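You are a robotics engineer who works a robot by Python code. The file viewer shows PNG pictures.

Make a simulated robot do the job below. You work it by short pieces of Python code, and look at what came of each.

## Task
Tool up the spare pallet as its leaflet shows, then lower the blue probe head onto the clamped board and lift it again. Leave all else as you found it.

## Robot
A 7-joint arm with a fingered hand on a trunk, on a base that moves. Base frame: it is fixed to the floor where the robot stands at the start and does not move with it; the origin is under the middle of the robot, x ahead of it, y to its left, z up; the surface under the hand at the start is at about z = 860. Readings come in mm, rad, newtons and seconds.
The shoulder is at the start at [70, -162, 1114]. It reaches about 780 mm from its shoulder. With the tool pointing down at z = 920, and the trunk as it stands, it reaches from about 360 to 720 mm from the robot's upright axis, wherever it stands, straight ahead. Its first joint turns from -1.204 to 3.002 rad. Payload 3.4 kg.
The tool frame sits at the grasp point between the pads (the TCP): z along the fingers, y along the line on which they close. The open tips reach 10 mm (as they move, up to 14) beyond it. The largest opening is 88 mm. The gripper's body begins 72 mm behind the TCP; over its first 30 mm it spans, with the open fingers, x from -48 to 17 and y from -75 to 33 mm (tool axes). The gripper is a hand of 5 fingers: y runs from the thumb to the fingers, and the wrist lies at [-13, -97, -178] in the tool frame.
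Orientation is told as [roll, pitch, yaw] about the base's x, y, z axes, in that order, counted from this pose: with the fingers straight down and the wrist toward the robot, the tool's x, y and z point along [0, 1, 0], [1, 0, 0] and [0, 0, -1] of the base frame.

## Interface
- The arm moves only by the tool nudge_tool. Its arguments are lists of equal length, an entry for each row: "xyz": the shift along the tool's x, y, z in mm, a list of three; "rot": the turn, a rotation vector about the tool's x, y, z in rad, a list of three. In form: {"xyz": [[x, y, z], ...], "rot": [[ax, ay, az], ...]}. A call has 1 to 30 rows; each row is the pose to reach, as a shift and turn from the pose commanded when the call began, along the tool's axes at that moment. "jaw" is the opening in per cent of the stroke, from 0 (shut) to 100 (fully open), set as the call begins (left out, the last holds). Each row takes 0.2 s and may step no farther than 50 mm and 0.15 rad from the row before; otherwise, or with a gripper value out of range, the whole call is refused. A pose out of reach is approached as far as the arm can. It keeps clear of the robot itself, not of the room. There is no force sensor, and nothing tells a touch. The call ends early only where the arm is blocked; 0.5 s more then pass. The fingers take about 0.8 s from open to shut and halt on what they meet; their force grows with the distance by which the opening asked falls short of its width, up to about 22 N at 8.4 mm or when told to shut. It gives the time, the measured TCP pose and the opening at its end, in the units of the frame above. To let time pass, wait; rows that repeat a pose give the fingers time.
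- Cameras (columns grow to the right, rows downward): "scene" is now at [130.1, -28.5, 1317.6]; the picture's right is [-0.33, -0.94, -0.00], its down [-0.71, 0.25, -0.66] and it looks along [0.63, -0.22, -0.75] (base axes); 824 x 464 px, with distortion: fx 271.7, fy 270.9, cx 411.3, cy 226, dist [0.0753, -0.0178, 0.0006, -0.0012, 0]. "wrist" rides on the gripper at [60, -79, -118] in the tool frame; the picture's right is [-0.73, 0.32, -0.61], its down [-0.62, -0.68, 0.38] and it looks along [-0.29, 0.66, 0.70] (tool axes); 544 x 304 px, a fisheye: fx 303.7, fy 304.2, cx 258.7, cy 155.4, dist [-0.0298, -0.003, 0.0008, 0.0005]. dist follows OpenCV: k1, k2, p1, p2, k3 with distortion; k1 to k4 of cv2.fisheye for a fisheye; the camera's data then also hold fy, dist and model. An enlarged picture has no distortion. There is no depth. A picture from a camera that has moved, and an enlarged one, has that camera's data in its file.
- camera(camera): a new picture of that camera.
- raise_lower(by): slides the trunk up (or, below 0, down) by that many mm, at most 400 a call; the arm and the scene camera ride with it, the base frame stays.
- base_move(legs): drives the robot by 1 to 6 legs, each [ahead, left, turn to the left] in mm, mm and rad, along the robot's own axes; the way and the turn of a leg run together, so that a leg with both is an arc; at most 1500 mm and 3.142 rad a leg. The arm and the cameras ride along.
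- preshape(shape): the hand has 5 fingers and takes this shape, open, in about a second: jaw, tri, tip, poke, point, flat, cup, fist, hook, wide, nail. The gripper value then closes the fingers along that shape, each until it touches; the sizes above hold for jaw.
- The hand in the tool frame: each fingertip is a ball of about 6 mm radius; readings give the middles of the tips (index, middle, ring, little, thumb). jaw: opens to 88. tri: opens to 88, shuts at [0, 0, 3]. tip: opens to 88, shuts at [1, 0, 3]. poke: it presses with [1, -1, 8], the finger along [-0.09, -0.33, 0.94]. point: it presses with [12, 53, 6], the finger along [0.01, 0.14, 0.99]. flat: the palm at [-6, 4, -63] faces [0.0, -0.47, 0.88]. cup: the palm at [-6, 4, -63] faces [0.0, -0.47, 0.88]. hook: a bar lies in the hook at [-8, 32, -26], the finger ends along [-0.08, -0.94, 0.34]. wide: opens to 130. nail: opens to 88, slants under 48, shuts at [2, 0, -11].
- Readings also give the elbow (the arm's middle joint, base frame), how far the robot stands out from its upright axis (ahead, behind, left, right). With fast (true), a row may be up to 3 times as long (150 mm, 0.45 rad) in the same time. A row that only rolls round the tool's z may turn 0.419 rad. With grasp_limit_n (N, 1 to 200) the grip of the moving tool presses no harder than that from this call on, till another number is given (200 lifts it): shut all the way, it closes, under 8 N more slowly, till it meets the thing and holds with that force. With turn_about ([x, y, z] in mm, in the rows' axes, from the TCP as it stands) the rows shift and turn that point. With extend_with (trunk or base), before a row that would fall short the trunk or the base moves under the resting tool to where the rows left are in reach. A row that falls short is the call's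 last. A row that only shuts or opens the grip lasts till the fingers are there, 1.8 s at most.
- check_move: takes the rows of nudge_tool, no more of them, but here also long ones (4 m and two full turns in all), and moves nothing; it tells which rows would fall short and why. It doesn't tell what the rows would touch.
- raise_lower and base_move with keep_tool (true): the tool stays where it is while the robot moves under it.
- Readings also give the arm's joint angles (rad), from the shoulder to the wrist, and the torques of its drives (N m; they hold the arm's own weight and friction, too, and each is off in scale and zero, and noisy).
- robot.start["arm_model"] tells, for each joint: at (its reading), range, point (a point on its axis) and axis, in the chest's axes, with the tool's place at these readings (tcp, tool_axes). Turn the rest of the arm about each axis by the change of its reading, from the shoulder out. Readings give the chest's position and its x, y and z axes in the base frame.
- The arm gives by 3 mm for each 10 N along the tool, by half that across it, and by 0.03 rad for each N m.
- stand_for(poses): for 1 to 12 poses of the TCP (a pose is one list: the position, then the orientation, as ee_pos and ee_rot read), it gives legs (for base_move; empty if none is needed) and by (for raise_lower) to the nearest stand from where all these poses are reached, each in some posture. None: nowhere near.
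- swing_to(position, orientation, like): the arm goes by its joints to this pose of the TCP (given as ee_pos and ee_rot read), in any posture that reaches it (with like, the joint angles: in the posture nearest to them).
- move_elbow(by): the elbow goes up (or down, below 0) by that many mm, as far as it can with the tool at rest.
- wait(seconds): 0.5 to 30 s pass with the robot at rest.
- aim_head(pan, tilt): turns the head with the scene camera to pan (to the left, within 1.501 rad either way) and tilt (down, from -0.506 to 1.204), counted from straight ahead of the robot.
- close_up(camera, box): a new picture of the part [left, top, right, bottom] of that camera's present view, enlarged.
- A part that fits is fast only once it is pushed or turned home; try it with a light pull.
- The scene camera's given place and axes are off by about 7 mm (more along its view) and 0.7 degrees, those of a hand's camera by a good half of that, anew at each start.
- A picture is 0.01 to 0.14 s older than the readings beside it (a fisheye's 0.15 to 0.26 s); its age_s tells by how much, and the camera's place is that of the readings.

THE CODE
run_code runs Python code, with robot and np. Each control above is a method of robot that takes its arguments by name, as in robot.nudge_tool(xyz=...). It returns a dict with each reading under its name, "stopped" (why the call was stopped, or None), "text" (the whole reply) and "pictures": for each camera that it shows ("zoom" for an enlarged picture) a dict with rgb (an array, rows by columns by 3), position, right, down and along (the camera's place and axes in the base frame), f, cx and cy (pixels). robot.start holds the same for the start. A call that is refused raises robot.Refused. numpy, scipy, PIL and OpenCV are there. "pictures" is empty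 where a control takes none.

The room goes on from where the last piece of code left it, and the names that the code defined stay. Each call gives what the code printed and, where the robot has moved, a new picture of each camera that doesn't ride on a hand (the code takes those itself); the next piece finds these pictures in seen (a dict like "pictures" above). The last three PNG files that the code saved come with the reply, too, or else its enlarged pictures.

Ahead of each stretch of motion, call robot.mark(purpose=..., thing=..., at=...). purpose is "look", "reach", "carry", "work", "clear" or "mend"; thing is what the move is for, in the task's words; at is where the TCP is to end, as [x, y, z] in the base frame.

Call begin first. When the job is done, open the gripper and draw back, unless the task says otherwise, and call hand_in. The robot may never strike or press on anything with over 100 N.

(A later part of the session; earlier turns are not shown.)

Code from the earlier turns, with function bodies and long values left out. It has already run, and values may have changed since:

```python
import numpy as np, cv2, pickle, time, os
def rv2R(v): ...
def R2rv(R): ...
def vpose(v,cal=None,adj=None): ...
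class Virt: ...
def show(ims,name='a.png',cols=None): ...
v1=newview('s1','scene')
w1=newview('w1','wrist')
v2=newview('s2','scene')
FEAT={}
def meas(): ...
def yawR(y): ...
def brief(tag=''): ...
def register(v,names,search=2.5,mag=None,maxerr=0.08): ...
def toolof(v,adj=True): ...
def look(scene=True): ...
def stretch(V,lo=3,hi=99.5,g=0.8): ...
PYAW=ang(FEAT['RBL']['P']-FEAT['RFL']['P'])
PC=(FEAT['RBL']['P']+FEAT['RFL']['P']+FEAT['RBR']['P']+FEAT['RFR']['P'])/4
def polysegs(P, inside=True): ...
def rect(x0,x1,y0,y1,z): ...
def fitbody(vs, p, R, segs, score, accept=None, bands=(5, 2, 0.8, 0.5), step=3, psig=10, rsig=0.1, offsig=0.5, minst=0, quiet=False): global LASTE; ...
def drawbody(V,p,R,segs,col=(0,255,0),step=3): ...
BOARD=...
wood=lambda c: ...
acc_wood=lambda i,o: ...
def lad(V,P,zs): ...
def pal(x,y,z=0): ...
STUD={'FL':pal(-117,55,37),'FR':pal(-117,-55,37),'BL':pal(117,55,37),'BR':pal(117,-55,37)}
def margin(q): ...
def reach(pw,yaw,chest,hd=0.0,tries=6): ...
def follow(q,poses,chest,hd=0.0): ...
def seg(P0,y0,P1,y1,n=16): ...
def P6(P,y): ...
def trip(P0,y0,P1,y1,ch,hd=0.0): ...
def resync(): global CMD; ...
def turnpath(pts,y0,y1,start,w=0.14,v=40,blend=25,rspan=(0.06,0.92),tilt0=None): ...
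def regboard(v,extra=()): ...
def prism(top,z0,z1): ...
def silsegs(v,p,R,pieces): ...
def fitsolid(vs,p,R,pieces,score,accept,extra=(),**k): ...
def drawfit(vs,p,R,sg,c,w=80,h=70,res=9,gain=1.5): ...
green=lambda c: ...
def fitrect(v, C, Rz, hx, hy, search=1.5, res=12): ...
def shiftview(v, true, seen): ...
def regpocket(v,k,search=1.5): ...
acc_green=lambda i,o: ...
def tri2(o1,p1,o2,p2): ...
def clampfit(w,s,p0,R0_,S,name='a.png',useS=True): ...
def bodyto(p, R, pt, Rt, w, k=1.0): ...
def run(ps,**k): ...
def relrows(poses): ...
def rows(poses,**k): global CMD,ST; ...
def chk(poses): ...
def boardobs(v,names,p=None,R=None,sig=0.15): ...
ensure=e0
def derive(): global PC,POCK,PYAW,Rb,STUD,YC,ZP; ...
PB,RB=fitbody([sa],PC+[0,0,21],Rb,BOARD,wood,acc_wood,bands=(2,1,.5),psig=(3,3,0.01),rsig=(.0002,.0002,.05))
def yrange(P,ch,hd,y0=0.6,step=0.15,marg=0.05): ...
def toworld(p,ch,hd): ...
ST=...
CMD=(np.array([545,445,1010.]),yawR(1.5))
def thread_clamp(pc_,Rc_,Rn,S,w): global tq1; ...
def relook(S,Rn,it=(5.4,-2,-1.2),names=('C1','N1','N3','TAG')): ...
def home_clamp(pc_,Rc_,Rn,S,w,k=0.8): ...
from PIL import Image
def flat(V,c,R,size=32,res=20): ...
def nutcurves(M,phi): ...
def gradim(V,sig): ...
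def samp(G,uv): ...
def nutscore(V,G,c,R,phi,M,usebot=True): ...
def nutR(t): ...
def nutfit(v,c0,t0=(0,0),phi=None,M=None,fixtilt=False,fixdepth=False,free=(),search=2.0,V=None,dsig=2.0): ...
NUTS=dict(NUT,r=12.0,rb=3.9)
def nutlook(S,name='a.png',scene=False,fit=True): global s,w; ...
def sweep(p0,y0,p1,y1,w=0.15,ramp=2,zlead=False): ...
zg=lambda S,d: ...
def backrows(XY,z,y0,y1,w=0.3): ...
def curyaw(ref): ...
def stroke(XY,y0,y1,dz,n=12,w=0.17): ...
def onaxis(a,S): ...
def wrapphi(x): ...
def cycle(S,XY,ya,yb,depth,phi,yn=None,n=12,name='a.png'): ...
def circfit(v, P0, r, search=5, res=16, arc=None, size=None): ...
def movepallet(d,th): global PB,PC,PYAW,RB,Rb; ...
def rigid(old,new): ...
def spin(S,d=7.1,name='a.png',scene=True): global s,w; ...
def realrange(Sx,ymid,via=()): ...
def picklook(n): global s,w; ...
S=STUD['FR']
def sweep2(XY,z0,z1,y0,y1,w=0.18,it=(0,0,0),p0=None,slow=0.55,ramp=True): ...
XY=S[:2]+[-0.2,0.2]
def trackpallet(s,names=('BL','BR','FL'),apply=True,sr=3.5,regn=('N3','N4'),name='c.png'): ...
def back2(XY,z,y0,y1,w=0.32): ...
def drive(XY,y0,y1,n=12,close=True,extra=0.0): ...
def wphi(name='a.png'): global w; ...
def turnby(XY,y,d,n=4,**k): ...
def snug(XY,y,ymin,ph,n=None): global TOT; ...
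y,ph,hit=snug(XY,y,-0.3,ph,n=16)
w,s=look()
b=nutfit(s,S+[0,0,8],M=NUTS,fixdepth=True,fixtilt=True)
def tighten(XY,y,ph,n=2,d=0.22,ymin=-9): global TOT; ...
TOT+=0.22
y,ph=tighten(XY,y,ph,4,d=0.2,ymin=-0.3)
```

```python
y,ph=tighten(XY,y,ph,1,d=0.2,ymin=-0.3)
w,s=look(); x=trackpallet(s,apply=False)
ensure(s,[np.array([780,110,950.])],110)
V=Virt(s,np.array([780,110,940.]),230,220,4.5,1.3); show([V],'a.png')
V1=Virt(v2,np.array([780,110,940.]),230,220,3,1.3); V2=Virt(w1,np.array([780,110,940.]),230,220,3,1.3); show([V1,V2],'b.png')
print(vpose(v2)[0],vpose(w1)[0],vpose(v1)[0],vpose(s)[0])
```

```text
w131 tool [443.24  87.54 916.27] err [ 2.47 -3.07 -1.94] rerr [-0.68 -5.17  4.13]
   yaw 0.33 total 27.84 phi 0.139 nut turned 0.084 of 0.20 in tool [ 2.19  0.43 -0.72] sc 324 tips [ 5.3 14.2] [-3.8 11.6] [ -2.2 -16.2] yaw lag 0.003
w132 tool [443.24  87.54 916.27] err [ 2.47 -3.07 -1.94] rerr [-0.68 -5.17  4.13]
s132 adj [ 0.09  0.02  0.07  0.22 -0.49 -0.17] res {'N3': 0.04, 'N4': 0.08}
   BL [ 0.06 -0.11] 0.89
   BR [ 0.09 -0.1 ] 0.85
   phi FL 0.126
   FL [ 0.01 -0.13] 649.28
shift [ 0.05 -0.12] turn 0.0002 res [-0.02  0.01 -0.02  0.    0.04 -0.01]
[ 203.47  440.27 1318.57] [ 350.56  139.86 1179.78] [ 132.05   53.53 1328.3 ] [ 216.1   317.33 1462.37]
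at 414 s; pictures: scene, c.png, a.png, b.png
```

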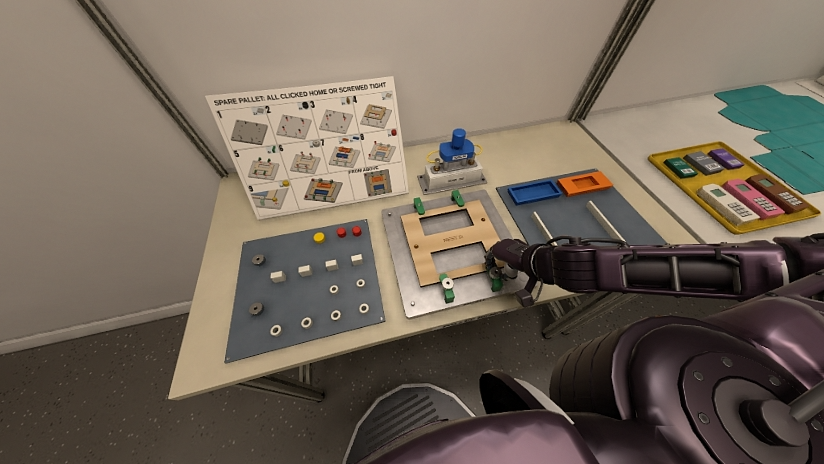

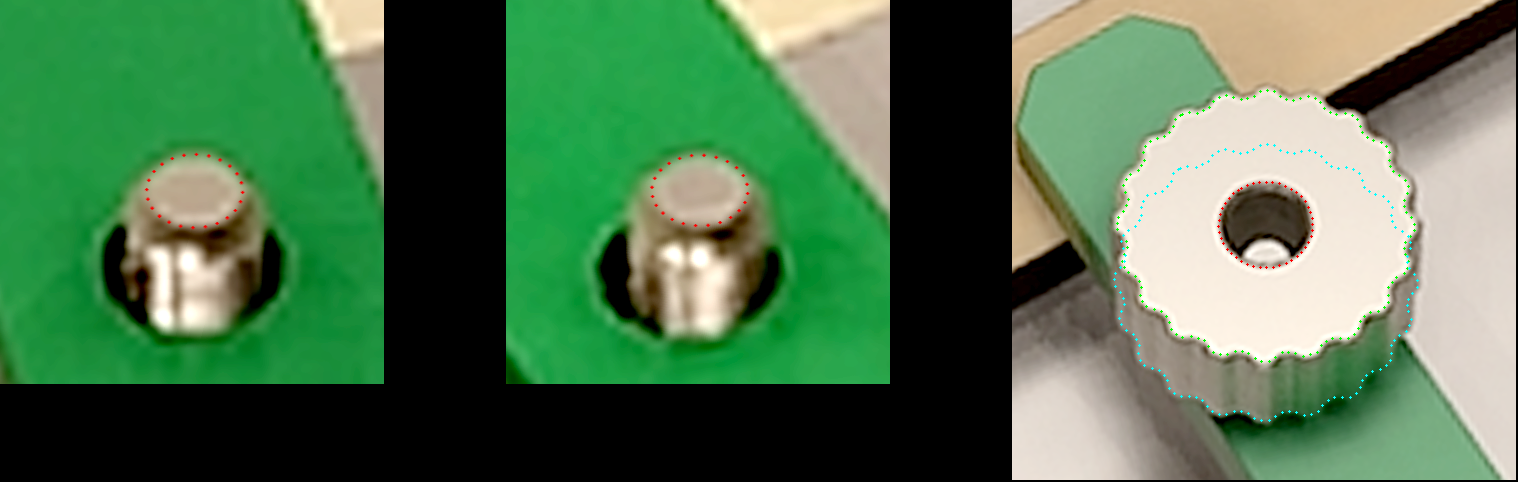

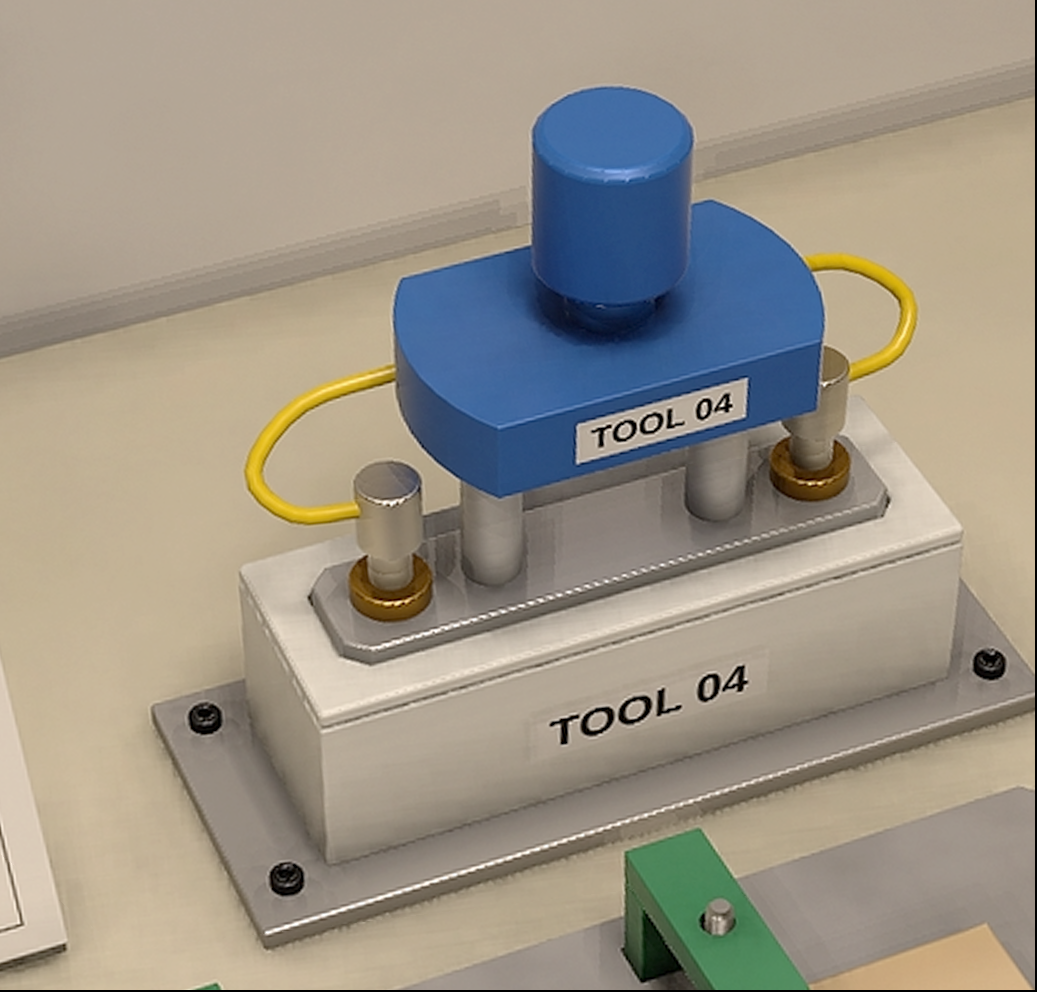

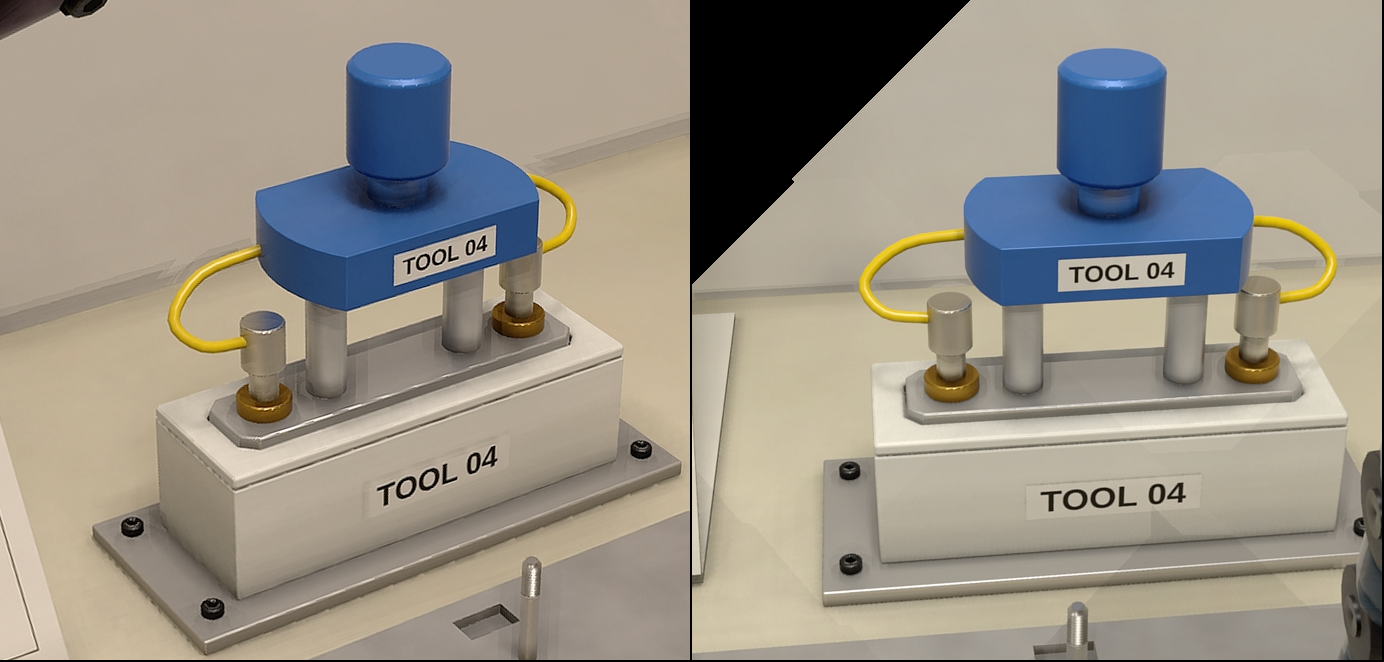

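```python
p=np.r_[XY,zg(S,7.1)-0.3]
ps=[(CMD[0]+(p-CMD[0])*.5,CMD[1]),(p,CMD[1])]+sweep2(XY,p[2],p[2],y,1.9,w=.3,slow=.5)
run(ps,jaw=47); y=1.9
def both(S,d=7.1,name='a.png'):
    global w,s
    w,s=look(); pt,Rt=toolof(w)
    a=nutfit(w,pt+Rt@[0,0.4,-1.8],fixdepth=True,fixtilt=True,search=2.4); b=nutfit(s,S+[0,0,15-d],M=NUTS,fixdepth=True,fixtilt=True); f=np.array(ST['fingertips'])
    print('   wrist phi %.3f (%d) scene phi %.3f (%d)'%(a['phi'],a['sc'],b['phi'],b['sc']),'in tool',Rt.T@(a['c']-pt),'tips',f[0,:2],f[1,:2],f[4,:2]); show([a['V'],b['V']],name); return Rt.T@(a['c']-pt)
both(S)
rows([CMD],jaw=0,grasp_limit_n=22)
for i in range(3):
    rows([(p,yawR(y-x*.2)) for x in (0.15,.45,.78,1)]); y-=.2
    it=both(S)
    if np.hypot(*it[:2])>2.0: break
```

```text
w133 tool [440.22  90.75 917.35] err [-0.55  0.14 -0.48] rerr [ 3.63  1.51 -1.51]
   wrist phi 0.220 (411) scene phi 0.176 (273) in tool [-0.63  0.53 -2.19] tips [ 7.3 27. ] [-6.8 26.4] [  0.3 -27.2]
w134 tool [440.43  90.19 915.44] err [-0.34 -0.43 -2.39] rerr [-0.94  4.88  4.79]
   wrist phi 0.178 (399) scene phi 0.176 (306) in tool [-0.94  0.67 -2.43] tips [ 7.5 12.7] [-7.8 13.1] [ -0.7 -15.5]
w135 tool [440.97  90.48 917.04] err [ 0.2  -0.13 -0.79] rerr [2.81 0.41 7.97]
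   wrist phi 0.063 (413) scene phi 0.067 (413) in tool [-1.85  0.05 -2.43] tips [ 7.1 13.5] [-7.8 13.1] [ -2.9 -17.3]
w136 tool [440.04  91.71 916.75] err [-0.73  1.09 -1.08] rerr [6.05 4.83 9.62]
   wrist phi 0.241 (416) scene phi 0.227 (508) in tool [-2.17 -0.04 -2.51] tips [ 5.7 13.4] [-7.8 13.1] [ -2.9 -17.3]
at 423 s; pictures: scene, a.png
```

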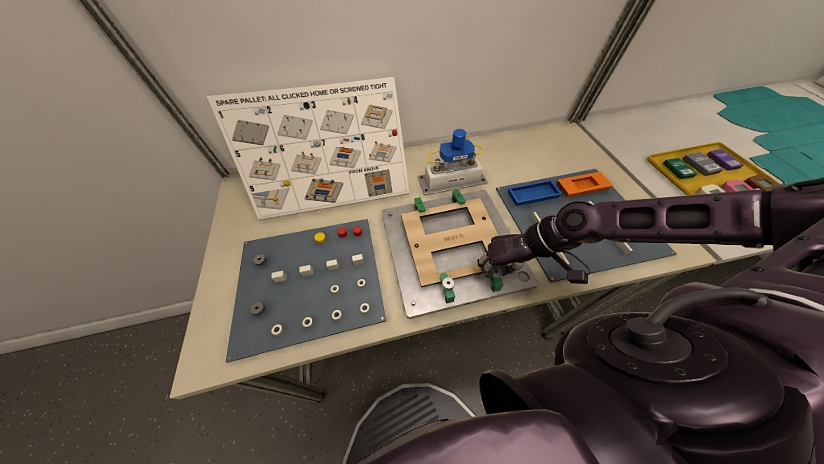

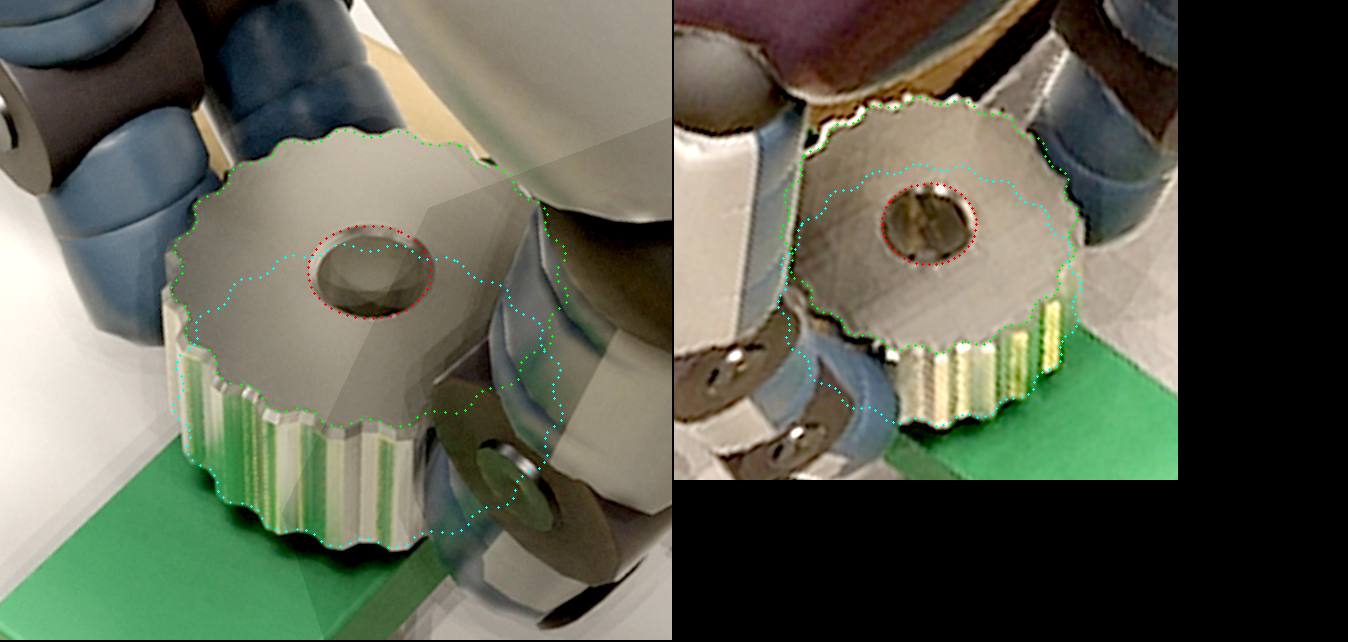

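```python
off=np.zeros(2)
def hardturn(S,y,it,n,d=0.2,ymin=-0.3):
    global off
    for i in range(n):
        if y-d<ymin: break
        p0=CMD[0].copy(); off=np.clip(off+0.6*(it[:2]-[-0.2,0.4]),-2.5,2.5); p1=np.r_[XY,p0[2]]+yawR(y-d)@np.r_[off,0]
        rows([(p0+(p1-p0)*x,yawR(y-x*d)) for x in (0.15,.45,.78,1)]); y-=d
        it=both(S)
        if np.hypot(*it[:2])>3.0: break
    return y,it
y,it=hardturn(S,y,it,3)
```

```text
w137 tool [441.18  90.67 917.31] err [-0.53  0.82 -0.52] rerr [ 1.13  2.24 13.42]
   wrist phi 0.100 (392) scene phi 0.131 (527) in tool [-1.08  0.03 -2.04] tips [ 5.7 13.4] [-7.9 13. ] [ -2.4 -17.1]
w138 tool [444.87  87.19 916.91] err [ 3.06 -1.98 -0.92] rerr [ 1.94 -2.13  3.37]
   wrist phi 0.092 (333) scene phi 0.092 (568) in tool [ 2.94  1.59 -1.26] tips [ 9.7 15.1] [-7.6 10.6] [  0.3 -16.3]
at 426 s; pictures: scene, a.png
```

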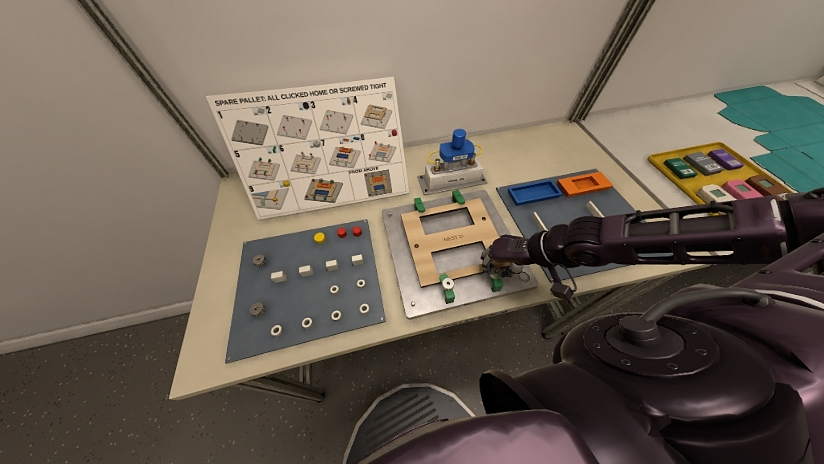

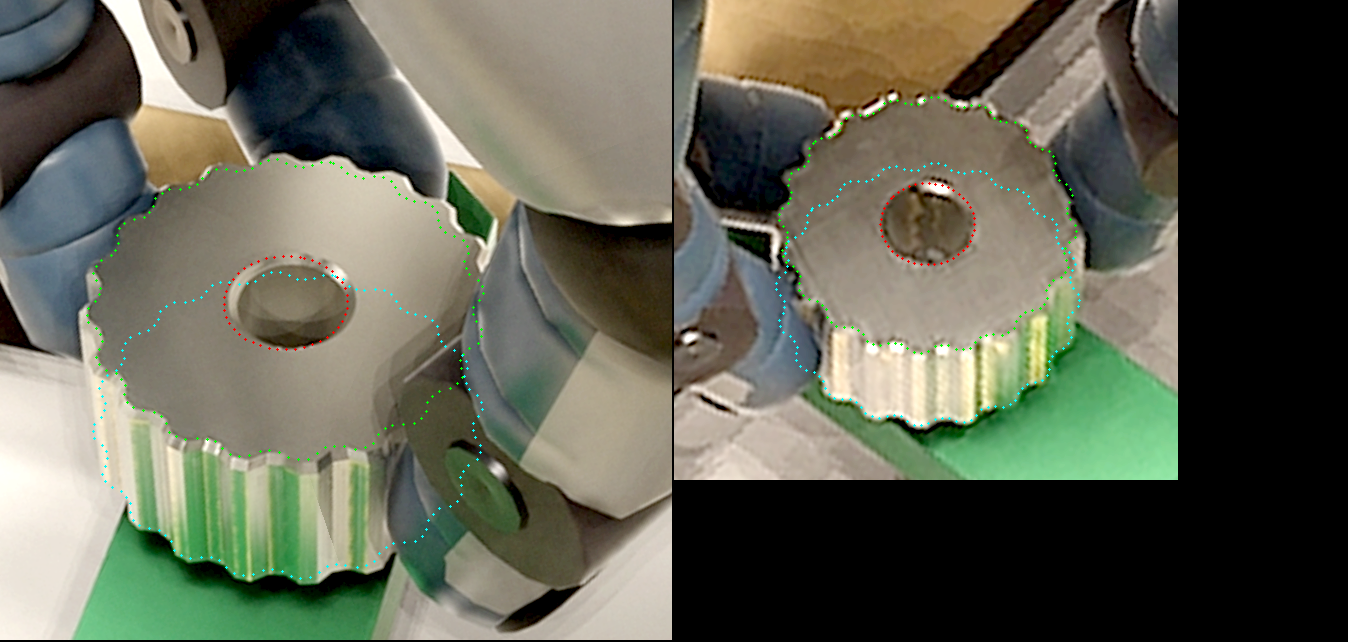

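```python
def fresh(S,y,y1,n=3):
    global off
    p=np.r_[XY,zg(S,7.1)-0.3]; off=np.zeros(2)
    ps=[(CMD[0]+(p-CMD[0])*.5,CMD[1]),(p,CMD[1])]+sweep2(XY,p[2],p[2],y,y1,w=.3,slow=.5)
    run(ps,jaw=47); y=y1; it=both(S)
    rows([CMD],jaw=0,grasp_limit_n=22)
    for i in range(n):
        rows([(p,yawR(y-x*.2)) for x in (0.15,.45,.78,1)]); y-=.2
        it=both(S)
        if np.hypot(*it[:2])>2.6: break
    return y,it
y,it=fresh(S,y,1.9)
```

```text
w139 tool [441.82  90.69 916.22] err [ 1.04  0.08 -1.61] rerr [ 1.25  1.83 -0.78]
   wrist phi 0.135 (386) scene phi 0.136 (286) in tool [-0.12  0.45 -1.89] tips [ 6.5 27. ] [-7.1 27.4] [ -0.5 -26.8]
w140 tool [441.51  89.75 916.02] err [ 0.74 -0.86 -1.8 ] rerr [5.61 0.38 6.56]
   wrist phi 0.110 (352) scene phi 0.186 (303) in tool [ 0.15  0.9  -2.08] tips [ 8.9 14.7] [-7.8 14.2] [ -3.1 -17.1]
w141 tool [441.51  89.23 916.2 ] err [ 0.73 -1.39 -1.63] rerr [ 3.63  2.06 10.23]
   wrist phi 0.109 (357) scene phi 0.130 (408) in tool [ 0.08  0.86 -2.09] tips [ 8.8 12.8] [-7.8 14.2] [ -3.1 -17.1]
w142 tool [440.74  89.94 916.23] err [-0.04 -0.67 -1.59] rerr [ 3.53 -4.59 10.05]
   wrist phi 0.031 (392) scene phi 0.041 (498) in tool [-0.86  0.29 -2.13] tips [ 8.2 12.2] [-7.8 14.2] [ -3.1 -17.1]
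at 434 s; pictures: scene, a.png
```

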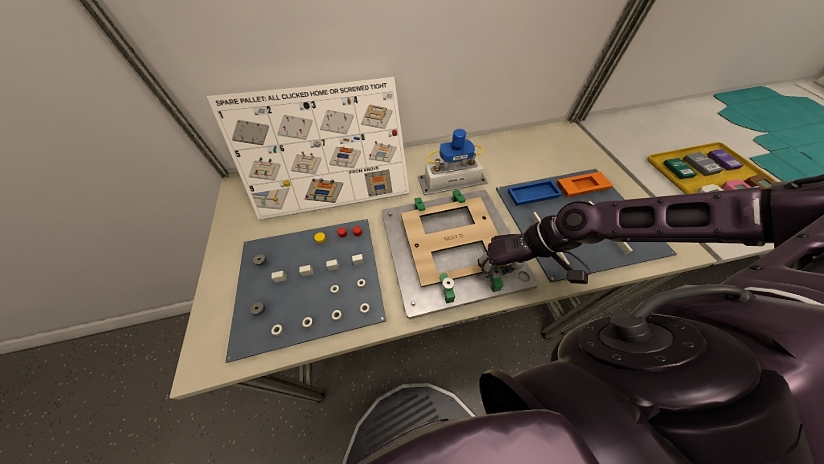

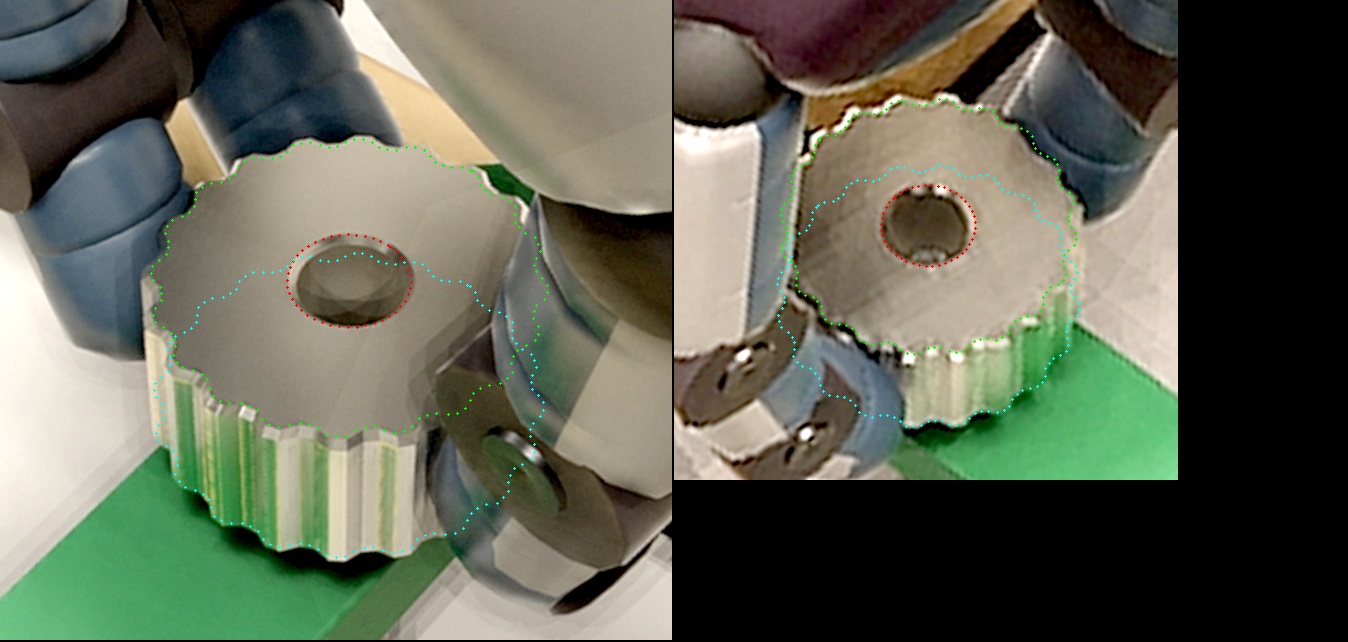

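```python
p=CMD[0].copy()
for i in range(3):
    rows([(p,yawR(y-x*.2)) for x in (0.15,.45,.78,1)]); y-=.2
    it=both(S)
    if np.hypot(*it[:2])>2.2: break
print(y)
```

```text
w143 tool [443.92  94.49 917.55] err [ 3.15  3.87 -0.28] rerr [ 6.14  0.84 -2.06]
   wrist phi 0.232 (192) scene phi 0.083 (284) in tool [-1.34  0.42 -2.44] tips [2.5 6.8] [-12.3   6.8] [10.2  8.7]
w144 tool [447.35  95.11 918.67] err [6.58 4.49 0.84] rerr [ 6.48 -2.6   6.28]
   wrist phi 0.263 (179) scene phi 0.093 (308) in tool [-2.21 -1.12 -1.76] tips [6.4 5.6] [-7.8  3.7] [12.8  7.9]
0.9000000000000001
at 437 s; pictures: scene, a.png
```

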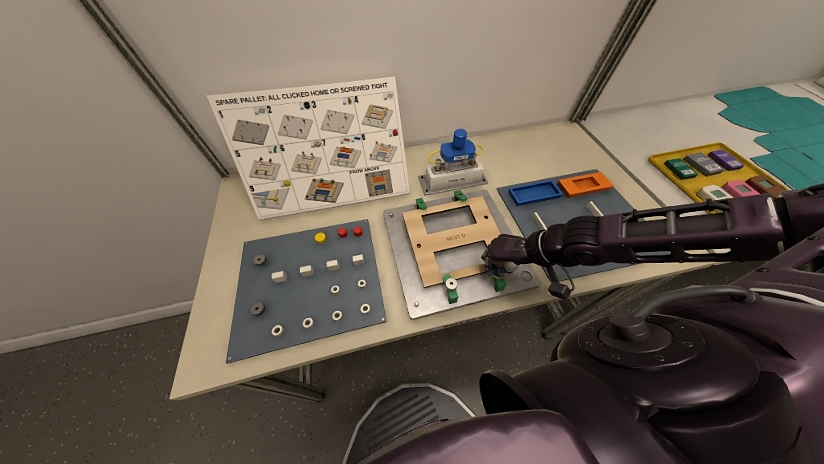

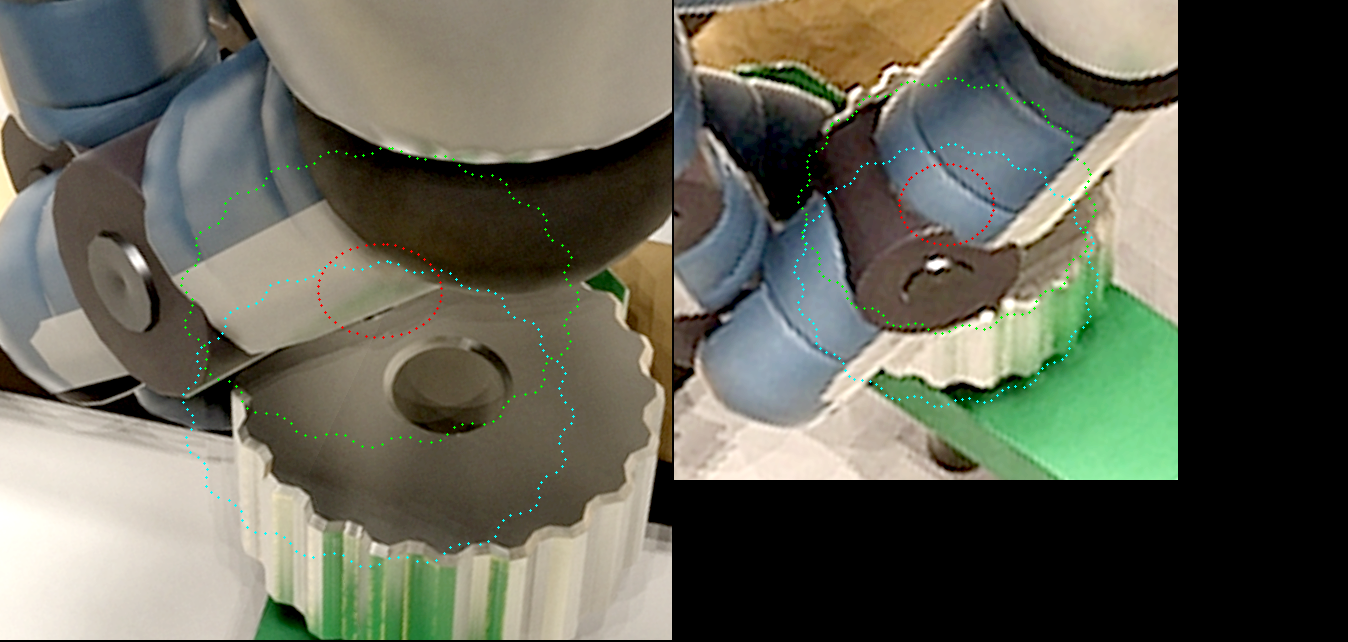

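```python
x=trackpallet(s,apply=False,sr=8,names=('BL','BR','FL','TAG'))
pt,Rt=toolof(w); print(pt,CMD[0],meas()[0],ST['joint torques'],ST['fingertips'])
```

```text
s144 adj [ 0.07  0.04  0.08  0.31 -0.44 -0.12] res {'N3': 0.07, 'N4': 0.09}
   BL [ 5.51 -1.55] 0.88
   BR [ 7.15 -2.6 ] 0.86
   phi FL 0.142
   FL [-0.66 -4.79] 656.62
   TAG [ 1.59 -4.69] 0.91
shift [ 3.25 -3.4 ] turn 0.0077 res [-2.73 -0.98 -3.53  0.12  3.55  0.47  2.71  0.39]
[447.35  95.11 918.67] [440.77  90.62 917.83] [446.7  95.6 919.9] [-1.39, 11.13, -1.63, 1.08, 0.05, -1.88, -0.13] [[6.4, 5.6, 4.1], [-7.8, 3.7, 1.7], [-21.4, -3.8, -54.4], [-30.7, -5.0, -58.9], [12.8, 7.9, -5.3]]
at 437 s; pictures: none, as the robot has not moved
```

```python
Vs=[]
for P_,r_ in [(STUD['BL'],2),(STUD['BR'],2),(STUD['FL']+[0,0,7.9],3.85),(FEAT['TAG']['P'],13.25)]:
    V=stretch(Virt(s,P_,44,44,11)); V.circ(P_,r_,(255,0,0),N=24); Vs.append(V)
show(Vs,'b.png',2)
```

```text
at 437 s; pictures: b.png
```

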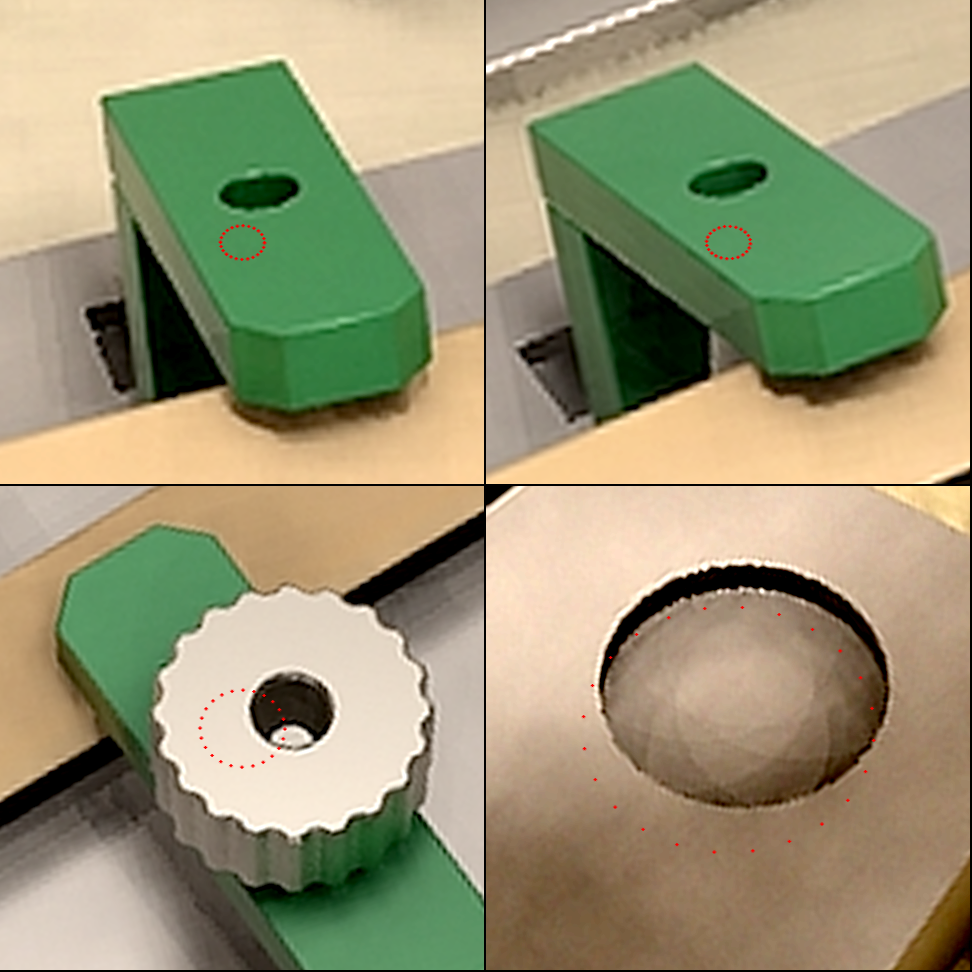

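```python
ensure(s,[pal(115,0,20)],110); ensure(s,[pal(0,100,20)],60); ensure(s,[pal(0,-100,20)],60)
V=Virt(s,pal(100,0,20),260,150,5.5,1.5); show([V],'a.png')
V=Virt(s,pal(0,0,10),380,300,3.5,1.5); drawbody(V,PB,RB,BOARD,step=4); show([V],'b.png')
Image.fromarray(w['pic']['rgb']).resize((1088,608)).save('w.png')
```

```text
at 437 s; pictures: a.png, b.png, w.png
```

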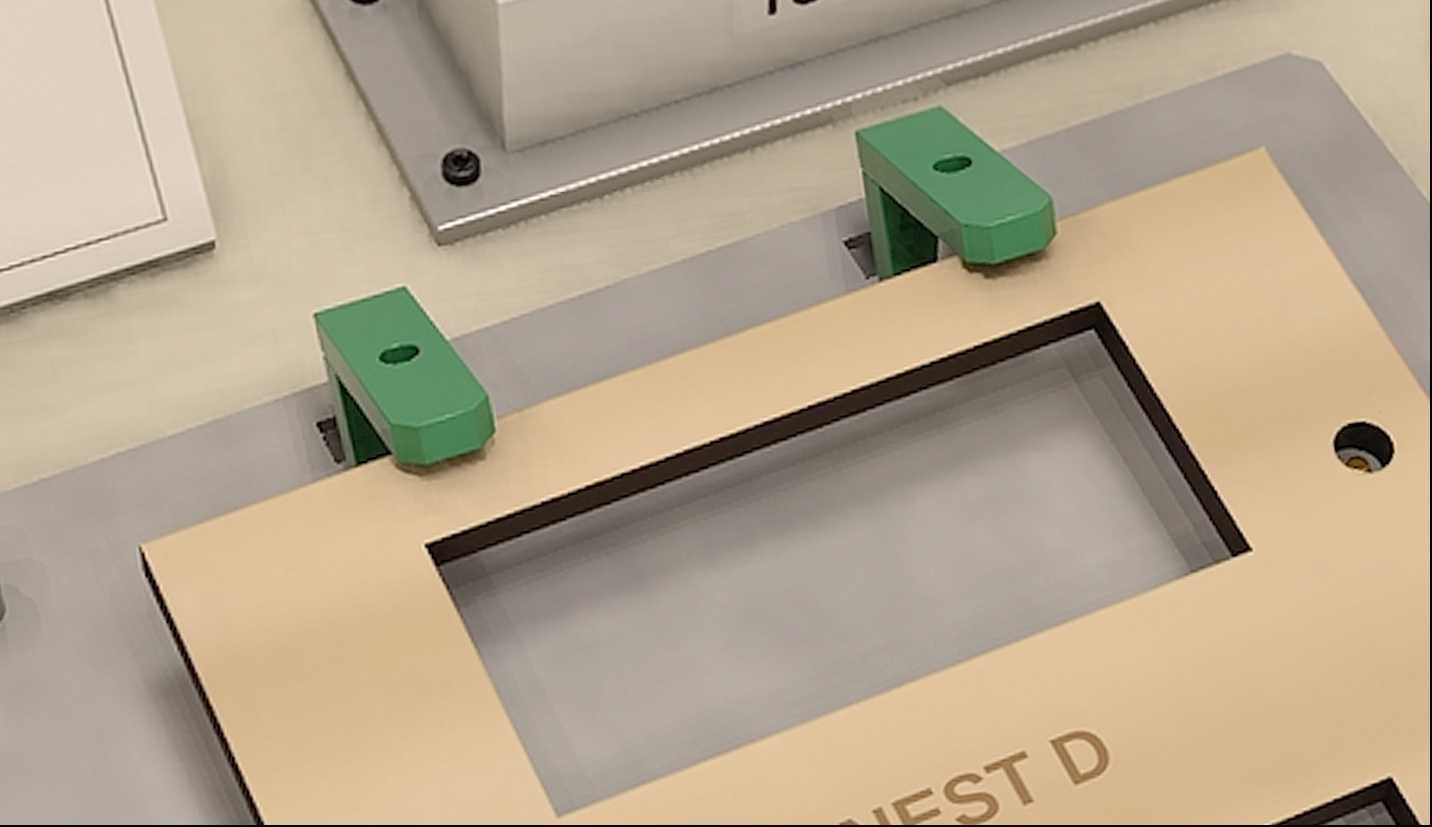

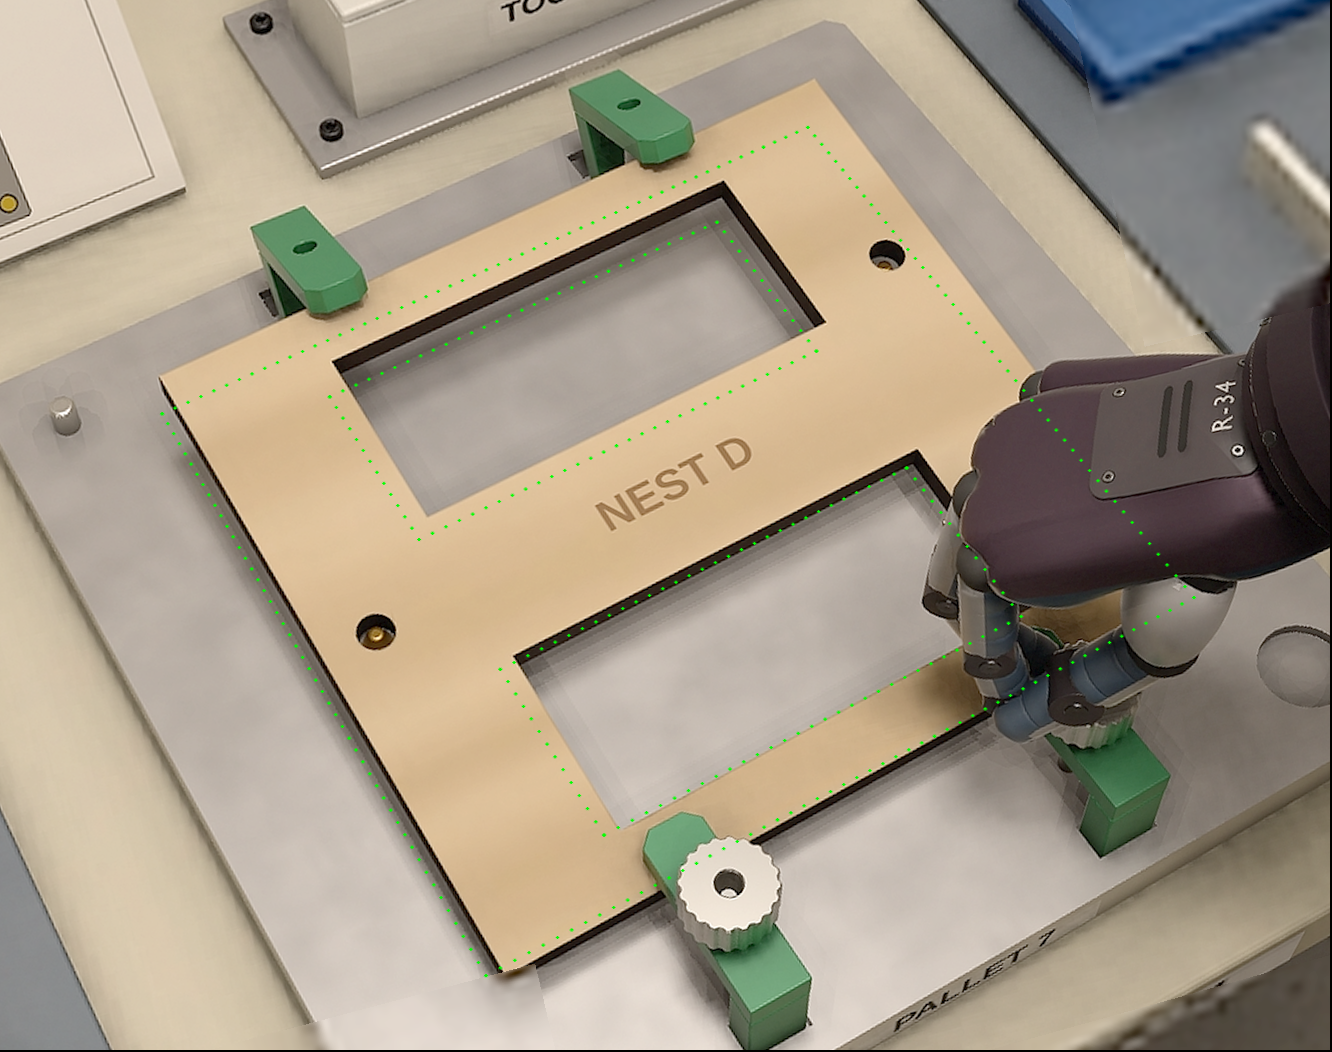

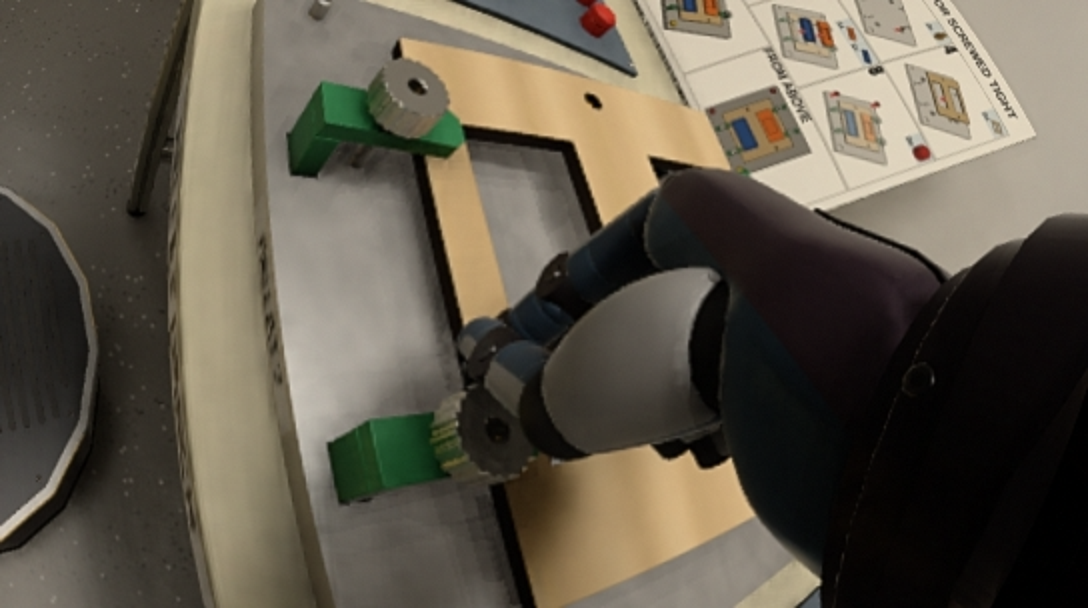

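```python
print({k:(rv2R([0,0,-PYAW])@(FEAT[k]['P']-PC)).round(1) for k in ['RBL','RFL','RBR','RFR','PL','PR','GF','GB']})
oldp={'FL':STUD['FL']+[0,0,7.9],'TAG':FEAT['TAG']['P']}; newp={'FL':oldp['FL']+[-0.66,-4.79,0],'TAG':oldp['TAG']+[1.59,-4.69,0]}
for g_ in ('GB','GF'):
    c,q,V=circfit(s,FEAT[g_]['P']+[-1,-3,0],FEAT[g_]['r'],4,res=20); print(g_,c-FEAT[g_]['P'],q,FEAT[g_]['r']); oldp[g_]=FEAT[g_]['P']; newp[g_]=c
x=rigid(oldp,newp)
R0=RB@rv2R([0,-0.085,0]); p0=PB+[x[0],x[1],8]
p,R=fitbody([s],p0,R0,[BOARD] if False else BOARD,wood,acc_wood,bands=(8,4,2,1,.6))[:2]
print(p-PB,R2rv(R@RB.T))
V=Virt(s,pal(0,0,10),380,300,3.5,1.5); drawbody(V,p,R,BOARD,step=4); show([V],'b.png')
```

```text
{'RBL': array([75.1, 88. ,  0. ]), 'RFL': array([-75. ,  87.9,   0. ]), 'RBR': array([ 75., -88.,   0.]), 'RFR': array([-75., -88.,  -0.]), 'PL': array([-0.1, 94. ,  0. ]), 'PR': array([ 35., -94.,  -0.]), 'GF': array([-128.4,  134.3,    9.2]), 'GB': array([150.6, 142.9,  -9. ])}
GB [-3.02 -7.2   0.  ] 0.08280788415701287 2
GF [-4.42 -1.4   0.  ] 0.6586543564866575 2
shift [-1.53 -4.41] turn 0.0020 res [-0.97  0.15 -2.86  0.05  1.18  3.08  2.64 -3.27]
body [554.39 149.09 904.62] rot mrad [   4.56 -115.37   76.  ] sd [0.14 0.07 0.25 0.93 1.12 0.41] n [423] med 0.05 off []
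[-0.58 -3.02  9.2 ] [ 0.01 -0.12  0.02]
at 437 s; pictures: b.png
```

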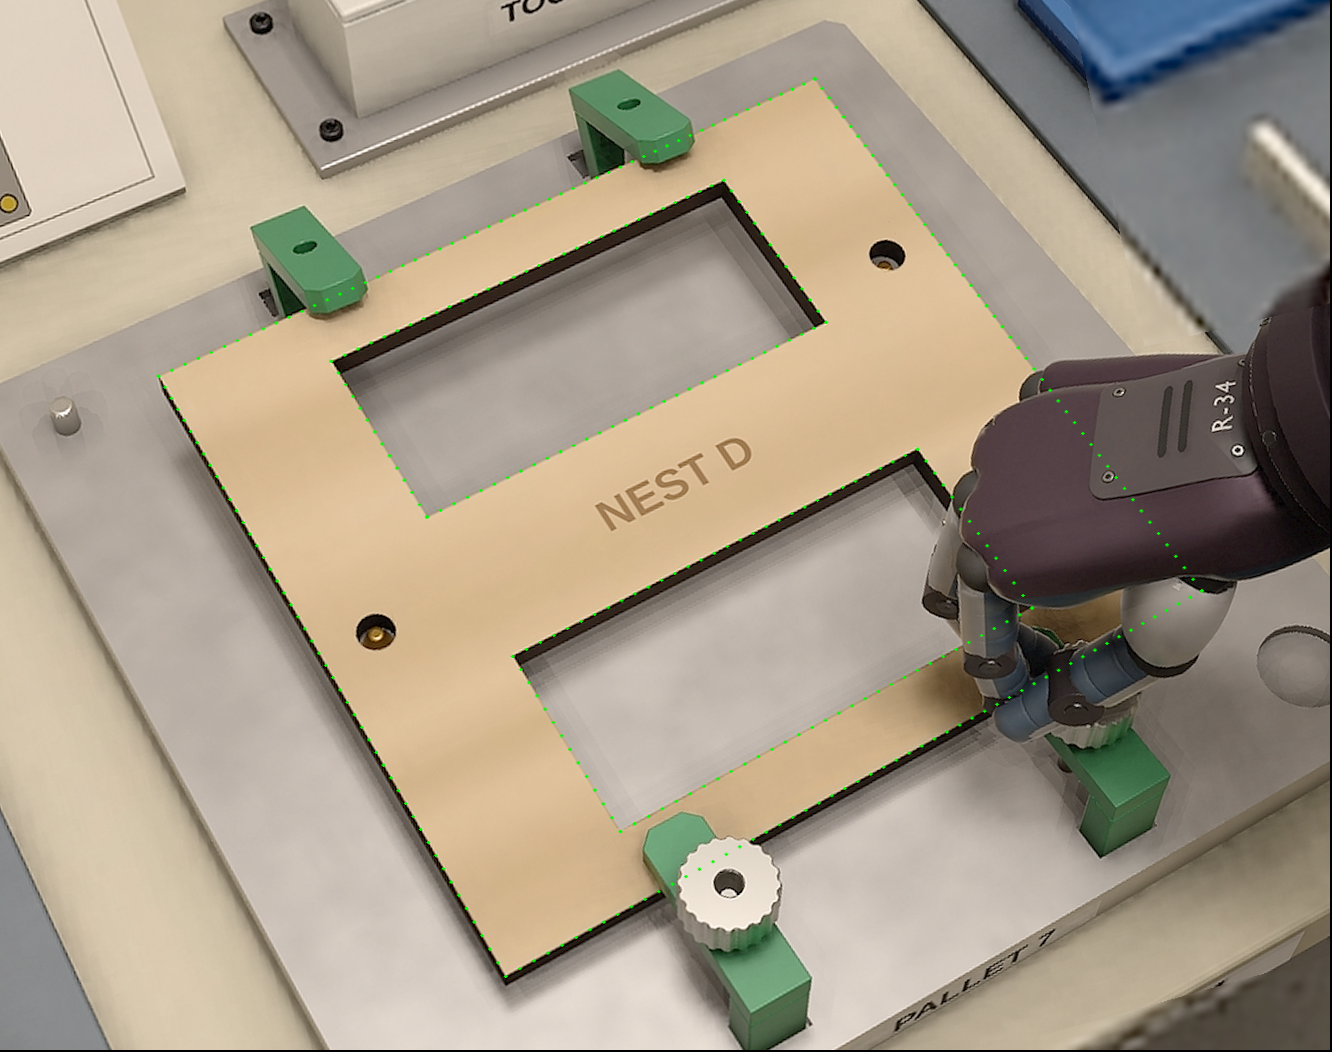

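```python
x=rigid({k:oldp[k] for k in ('FL','TAG')},{k:newp[k] for k in ('FL','TAG')}); movepallet(x[:2],x[2]); S=STUD['FR']; XY=S[:2]+[-0.2,0.2]; print(S)
c=CMD[0]; Rc=CMD[1]; h=np.array([446.5,95,0]); z=zg(S,7.3)
ps=[(np.r_[h[:2],c[2]+4],Rc),(np.r_[h[:2]+(Rc@[2,0,0])[:2],c[2]+12],Rc),(np.r_[h[:2],c[2]+17],yawR(.98)),(np.r_[(h[:2]+XY)/2,c[2]+17],yawR(1.1)),(np.r_[XY,c[2]+14],yawR(1.22)),(np.r_[XY,c[2]+8],yawR(1.3)),(np.r_[XY,z+2],yawR(1.3)),(np.r_[XY,z],yawR(1.3))]
robot.mark(purpose='mend',thing='thumb nut',at=list(map(float,ps[-1][0])))
run(ps,jaw=47); brief('free'); y=1.3
it=both(S)
def boardpose(s,p0=None,R0=None,name='b.png',reg=('N3','N4'),draw=True):
    global BP
    if reg: register(s,list(reg))
    ensure(s,[pal(50,0,20)],120)
    p0,R0=BP if p0 is None else (p0,R0)
    p,R=fitbody([s],p0,R0,BOARD,wood,acc_wood,bands=(8,4,2,1,.6),quiet=True)[:2]; BP=(p,R)
    e=R2rv(R@RB.T); print('board off',p-PB,'rot mrad',(e*1e3).round(1),'far edge up %.1f'%((p+R@[100,0,0])[2]-PB[2]))
    if draw:
        V=Virt(s,pal(80,0,20),280,170,5,1.5); drawbody(V,p,R,BOARD,step=6); show([V],name)
boardpose(s,p,R)
```

```text
shift [-0.08 -3.29] turn 0.0122 res [-0.    0.04  0.   -0.04]
pallet now [554.6  148.87 874.43] 0.0705338023015768
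[441.66  85.75 911.43]
would fall short: row 3, 4, 5, 6, 7, 8 (row 3: joint 3, 6 at its end (1 is at the shoulder); short by 4.0 mm and 1.763 rad; the last pose is in reach with the trunk moved by -450.0 mm; with extend_with the robot looks for a place from which the rows are in reach)
fingertips at the last pose, as now bent (base frame): [[437.0, 93.0, 922.0], [436.0, 78.0, 919.0], [442.0, 69.0, 861.0], [441.0, 60.0, 856.0], [436.0, 101.0, 914.0]]
Traceback (most recent call last):
  File "code180", line 5, in <module>
    run(ps,jaw=47); brief('free'); y=1.3
    ~~~^^^^^^^^^^^
  File "code101", line 9, in run
    if not t.startswith('every row'): print(t); raise RuntimeError('reach')
                                                ^^^^^^^^^^^^^^^^^^^^^^^^^^^
RuntimeError: reach
at 437 s; pictures: scene
```

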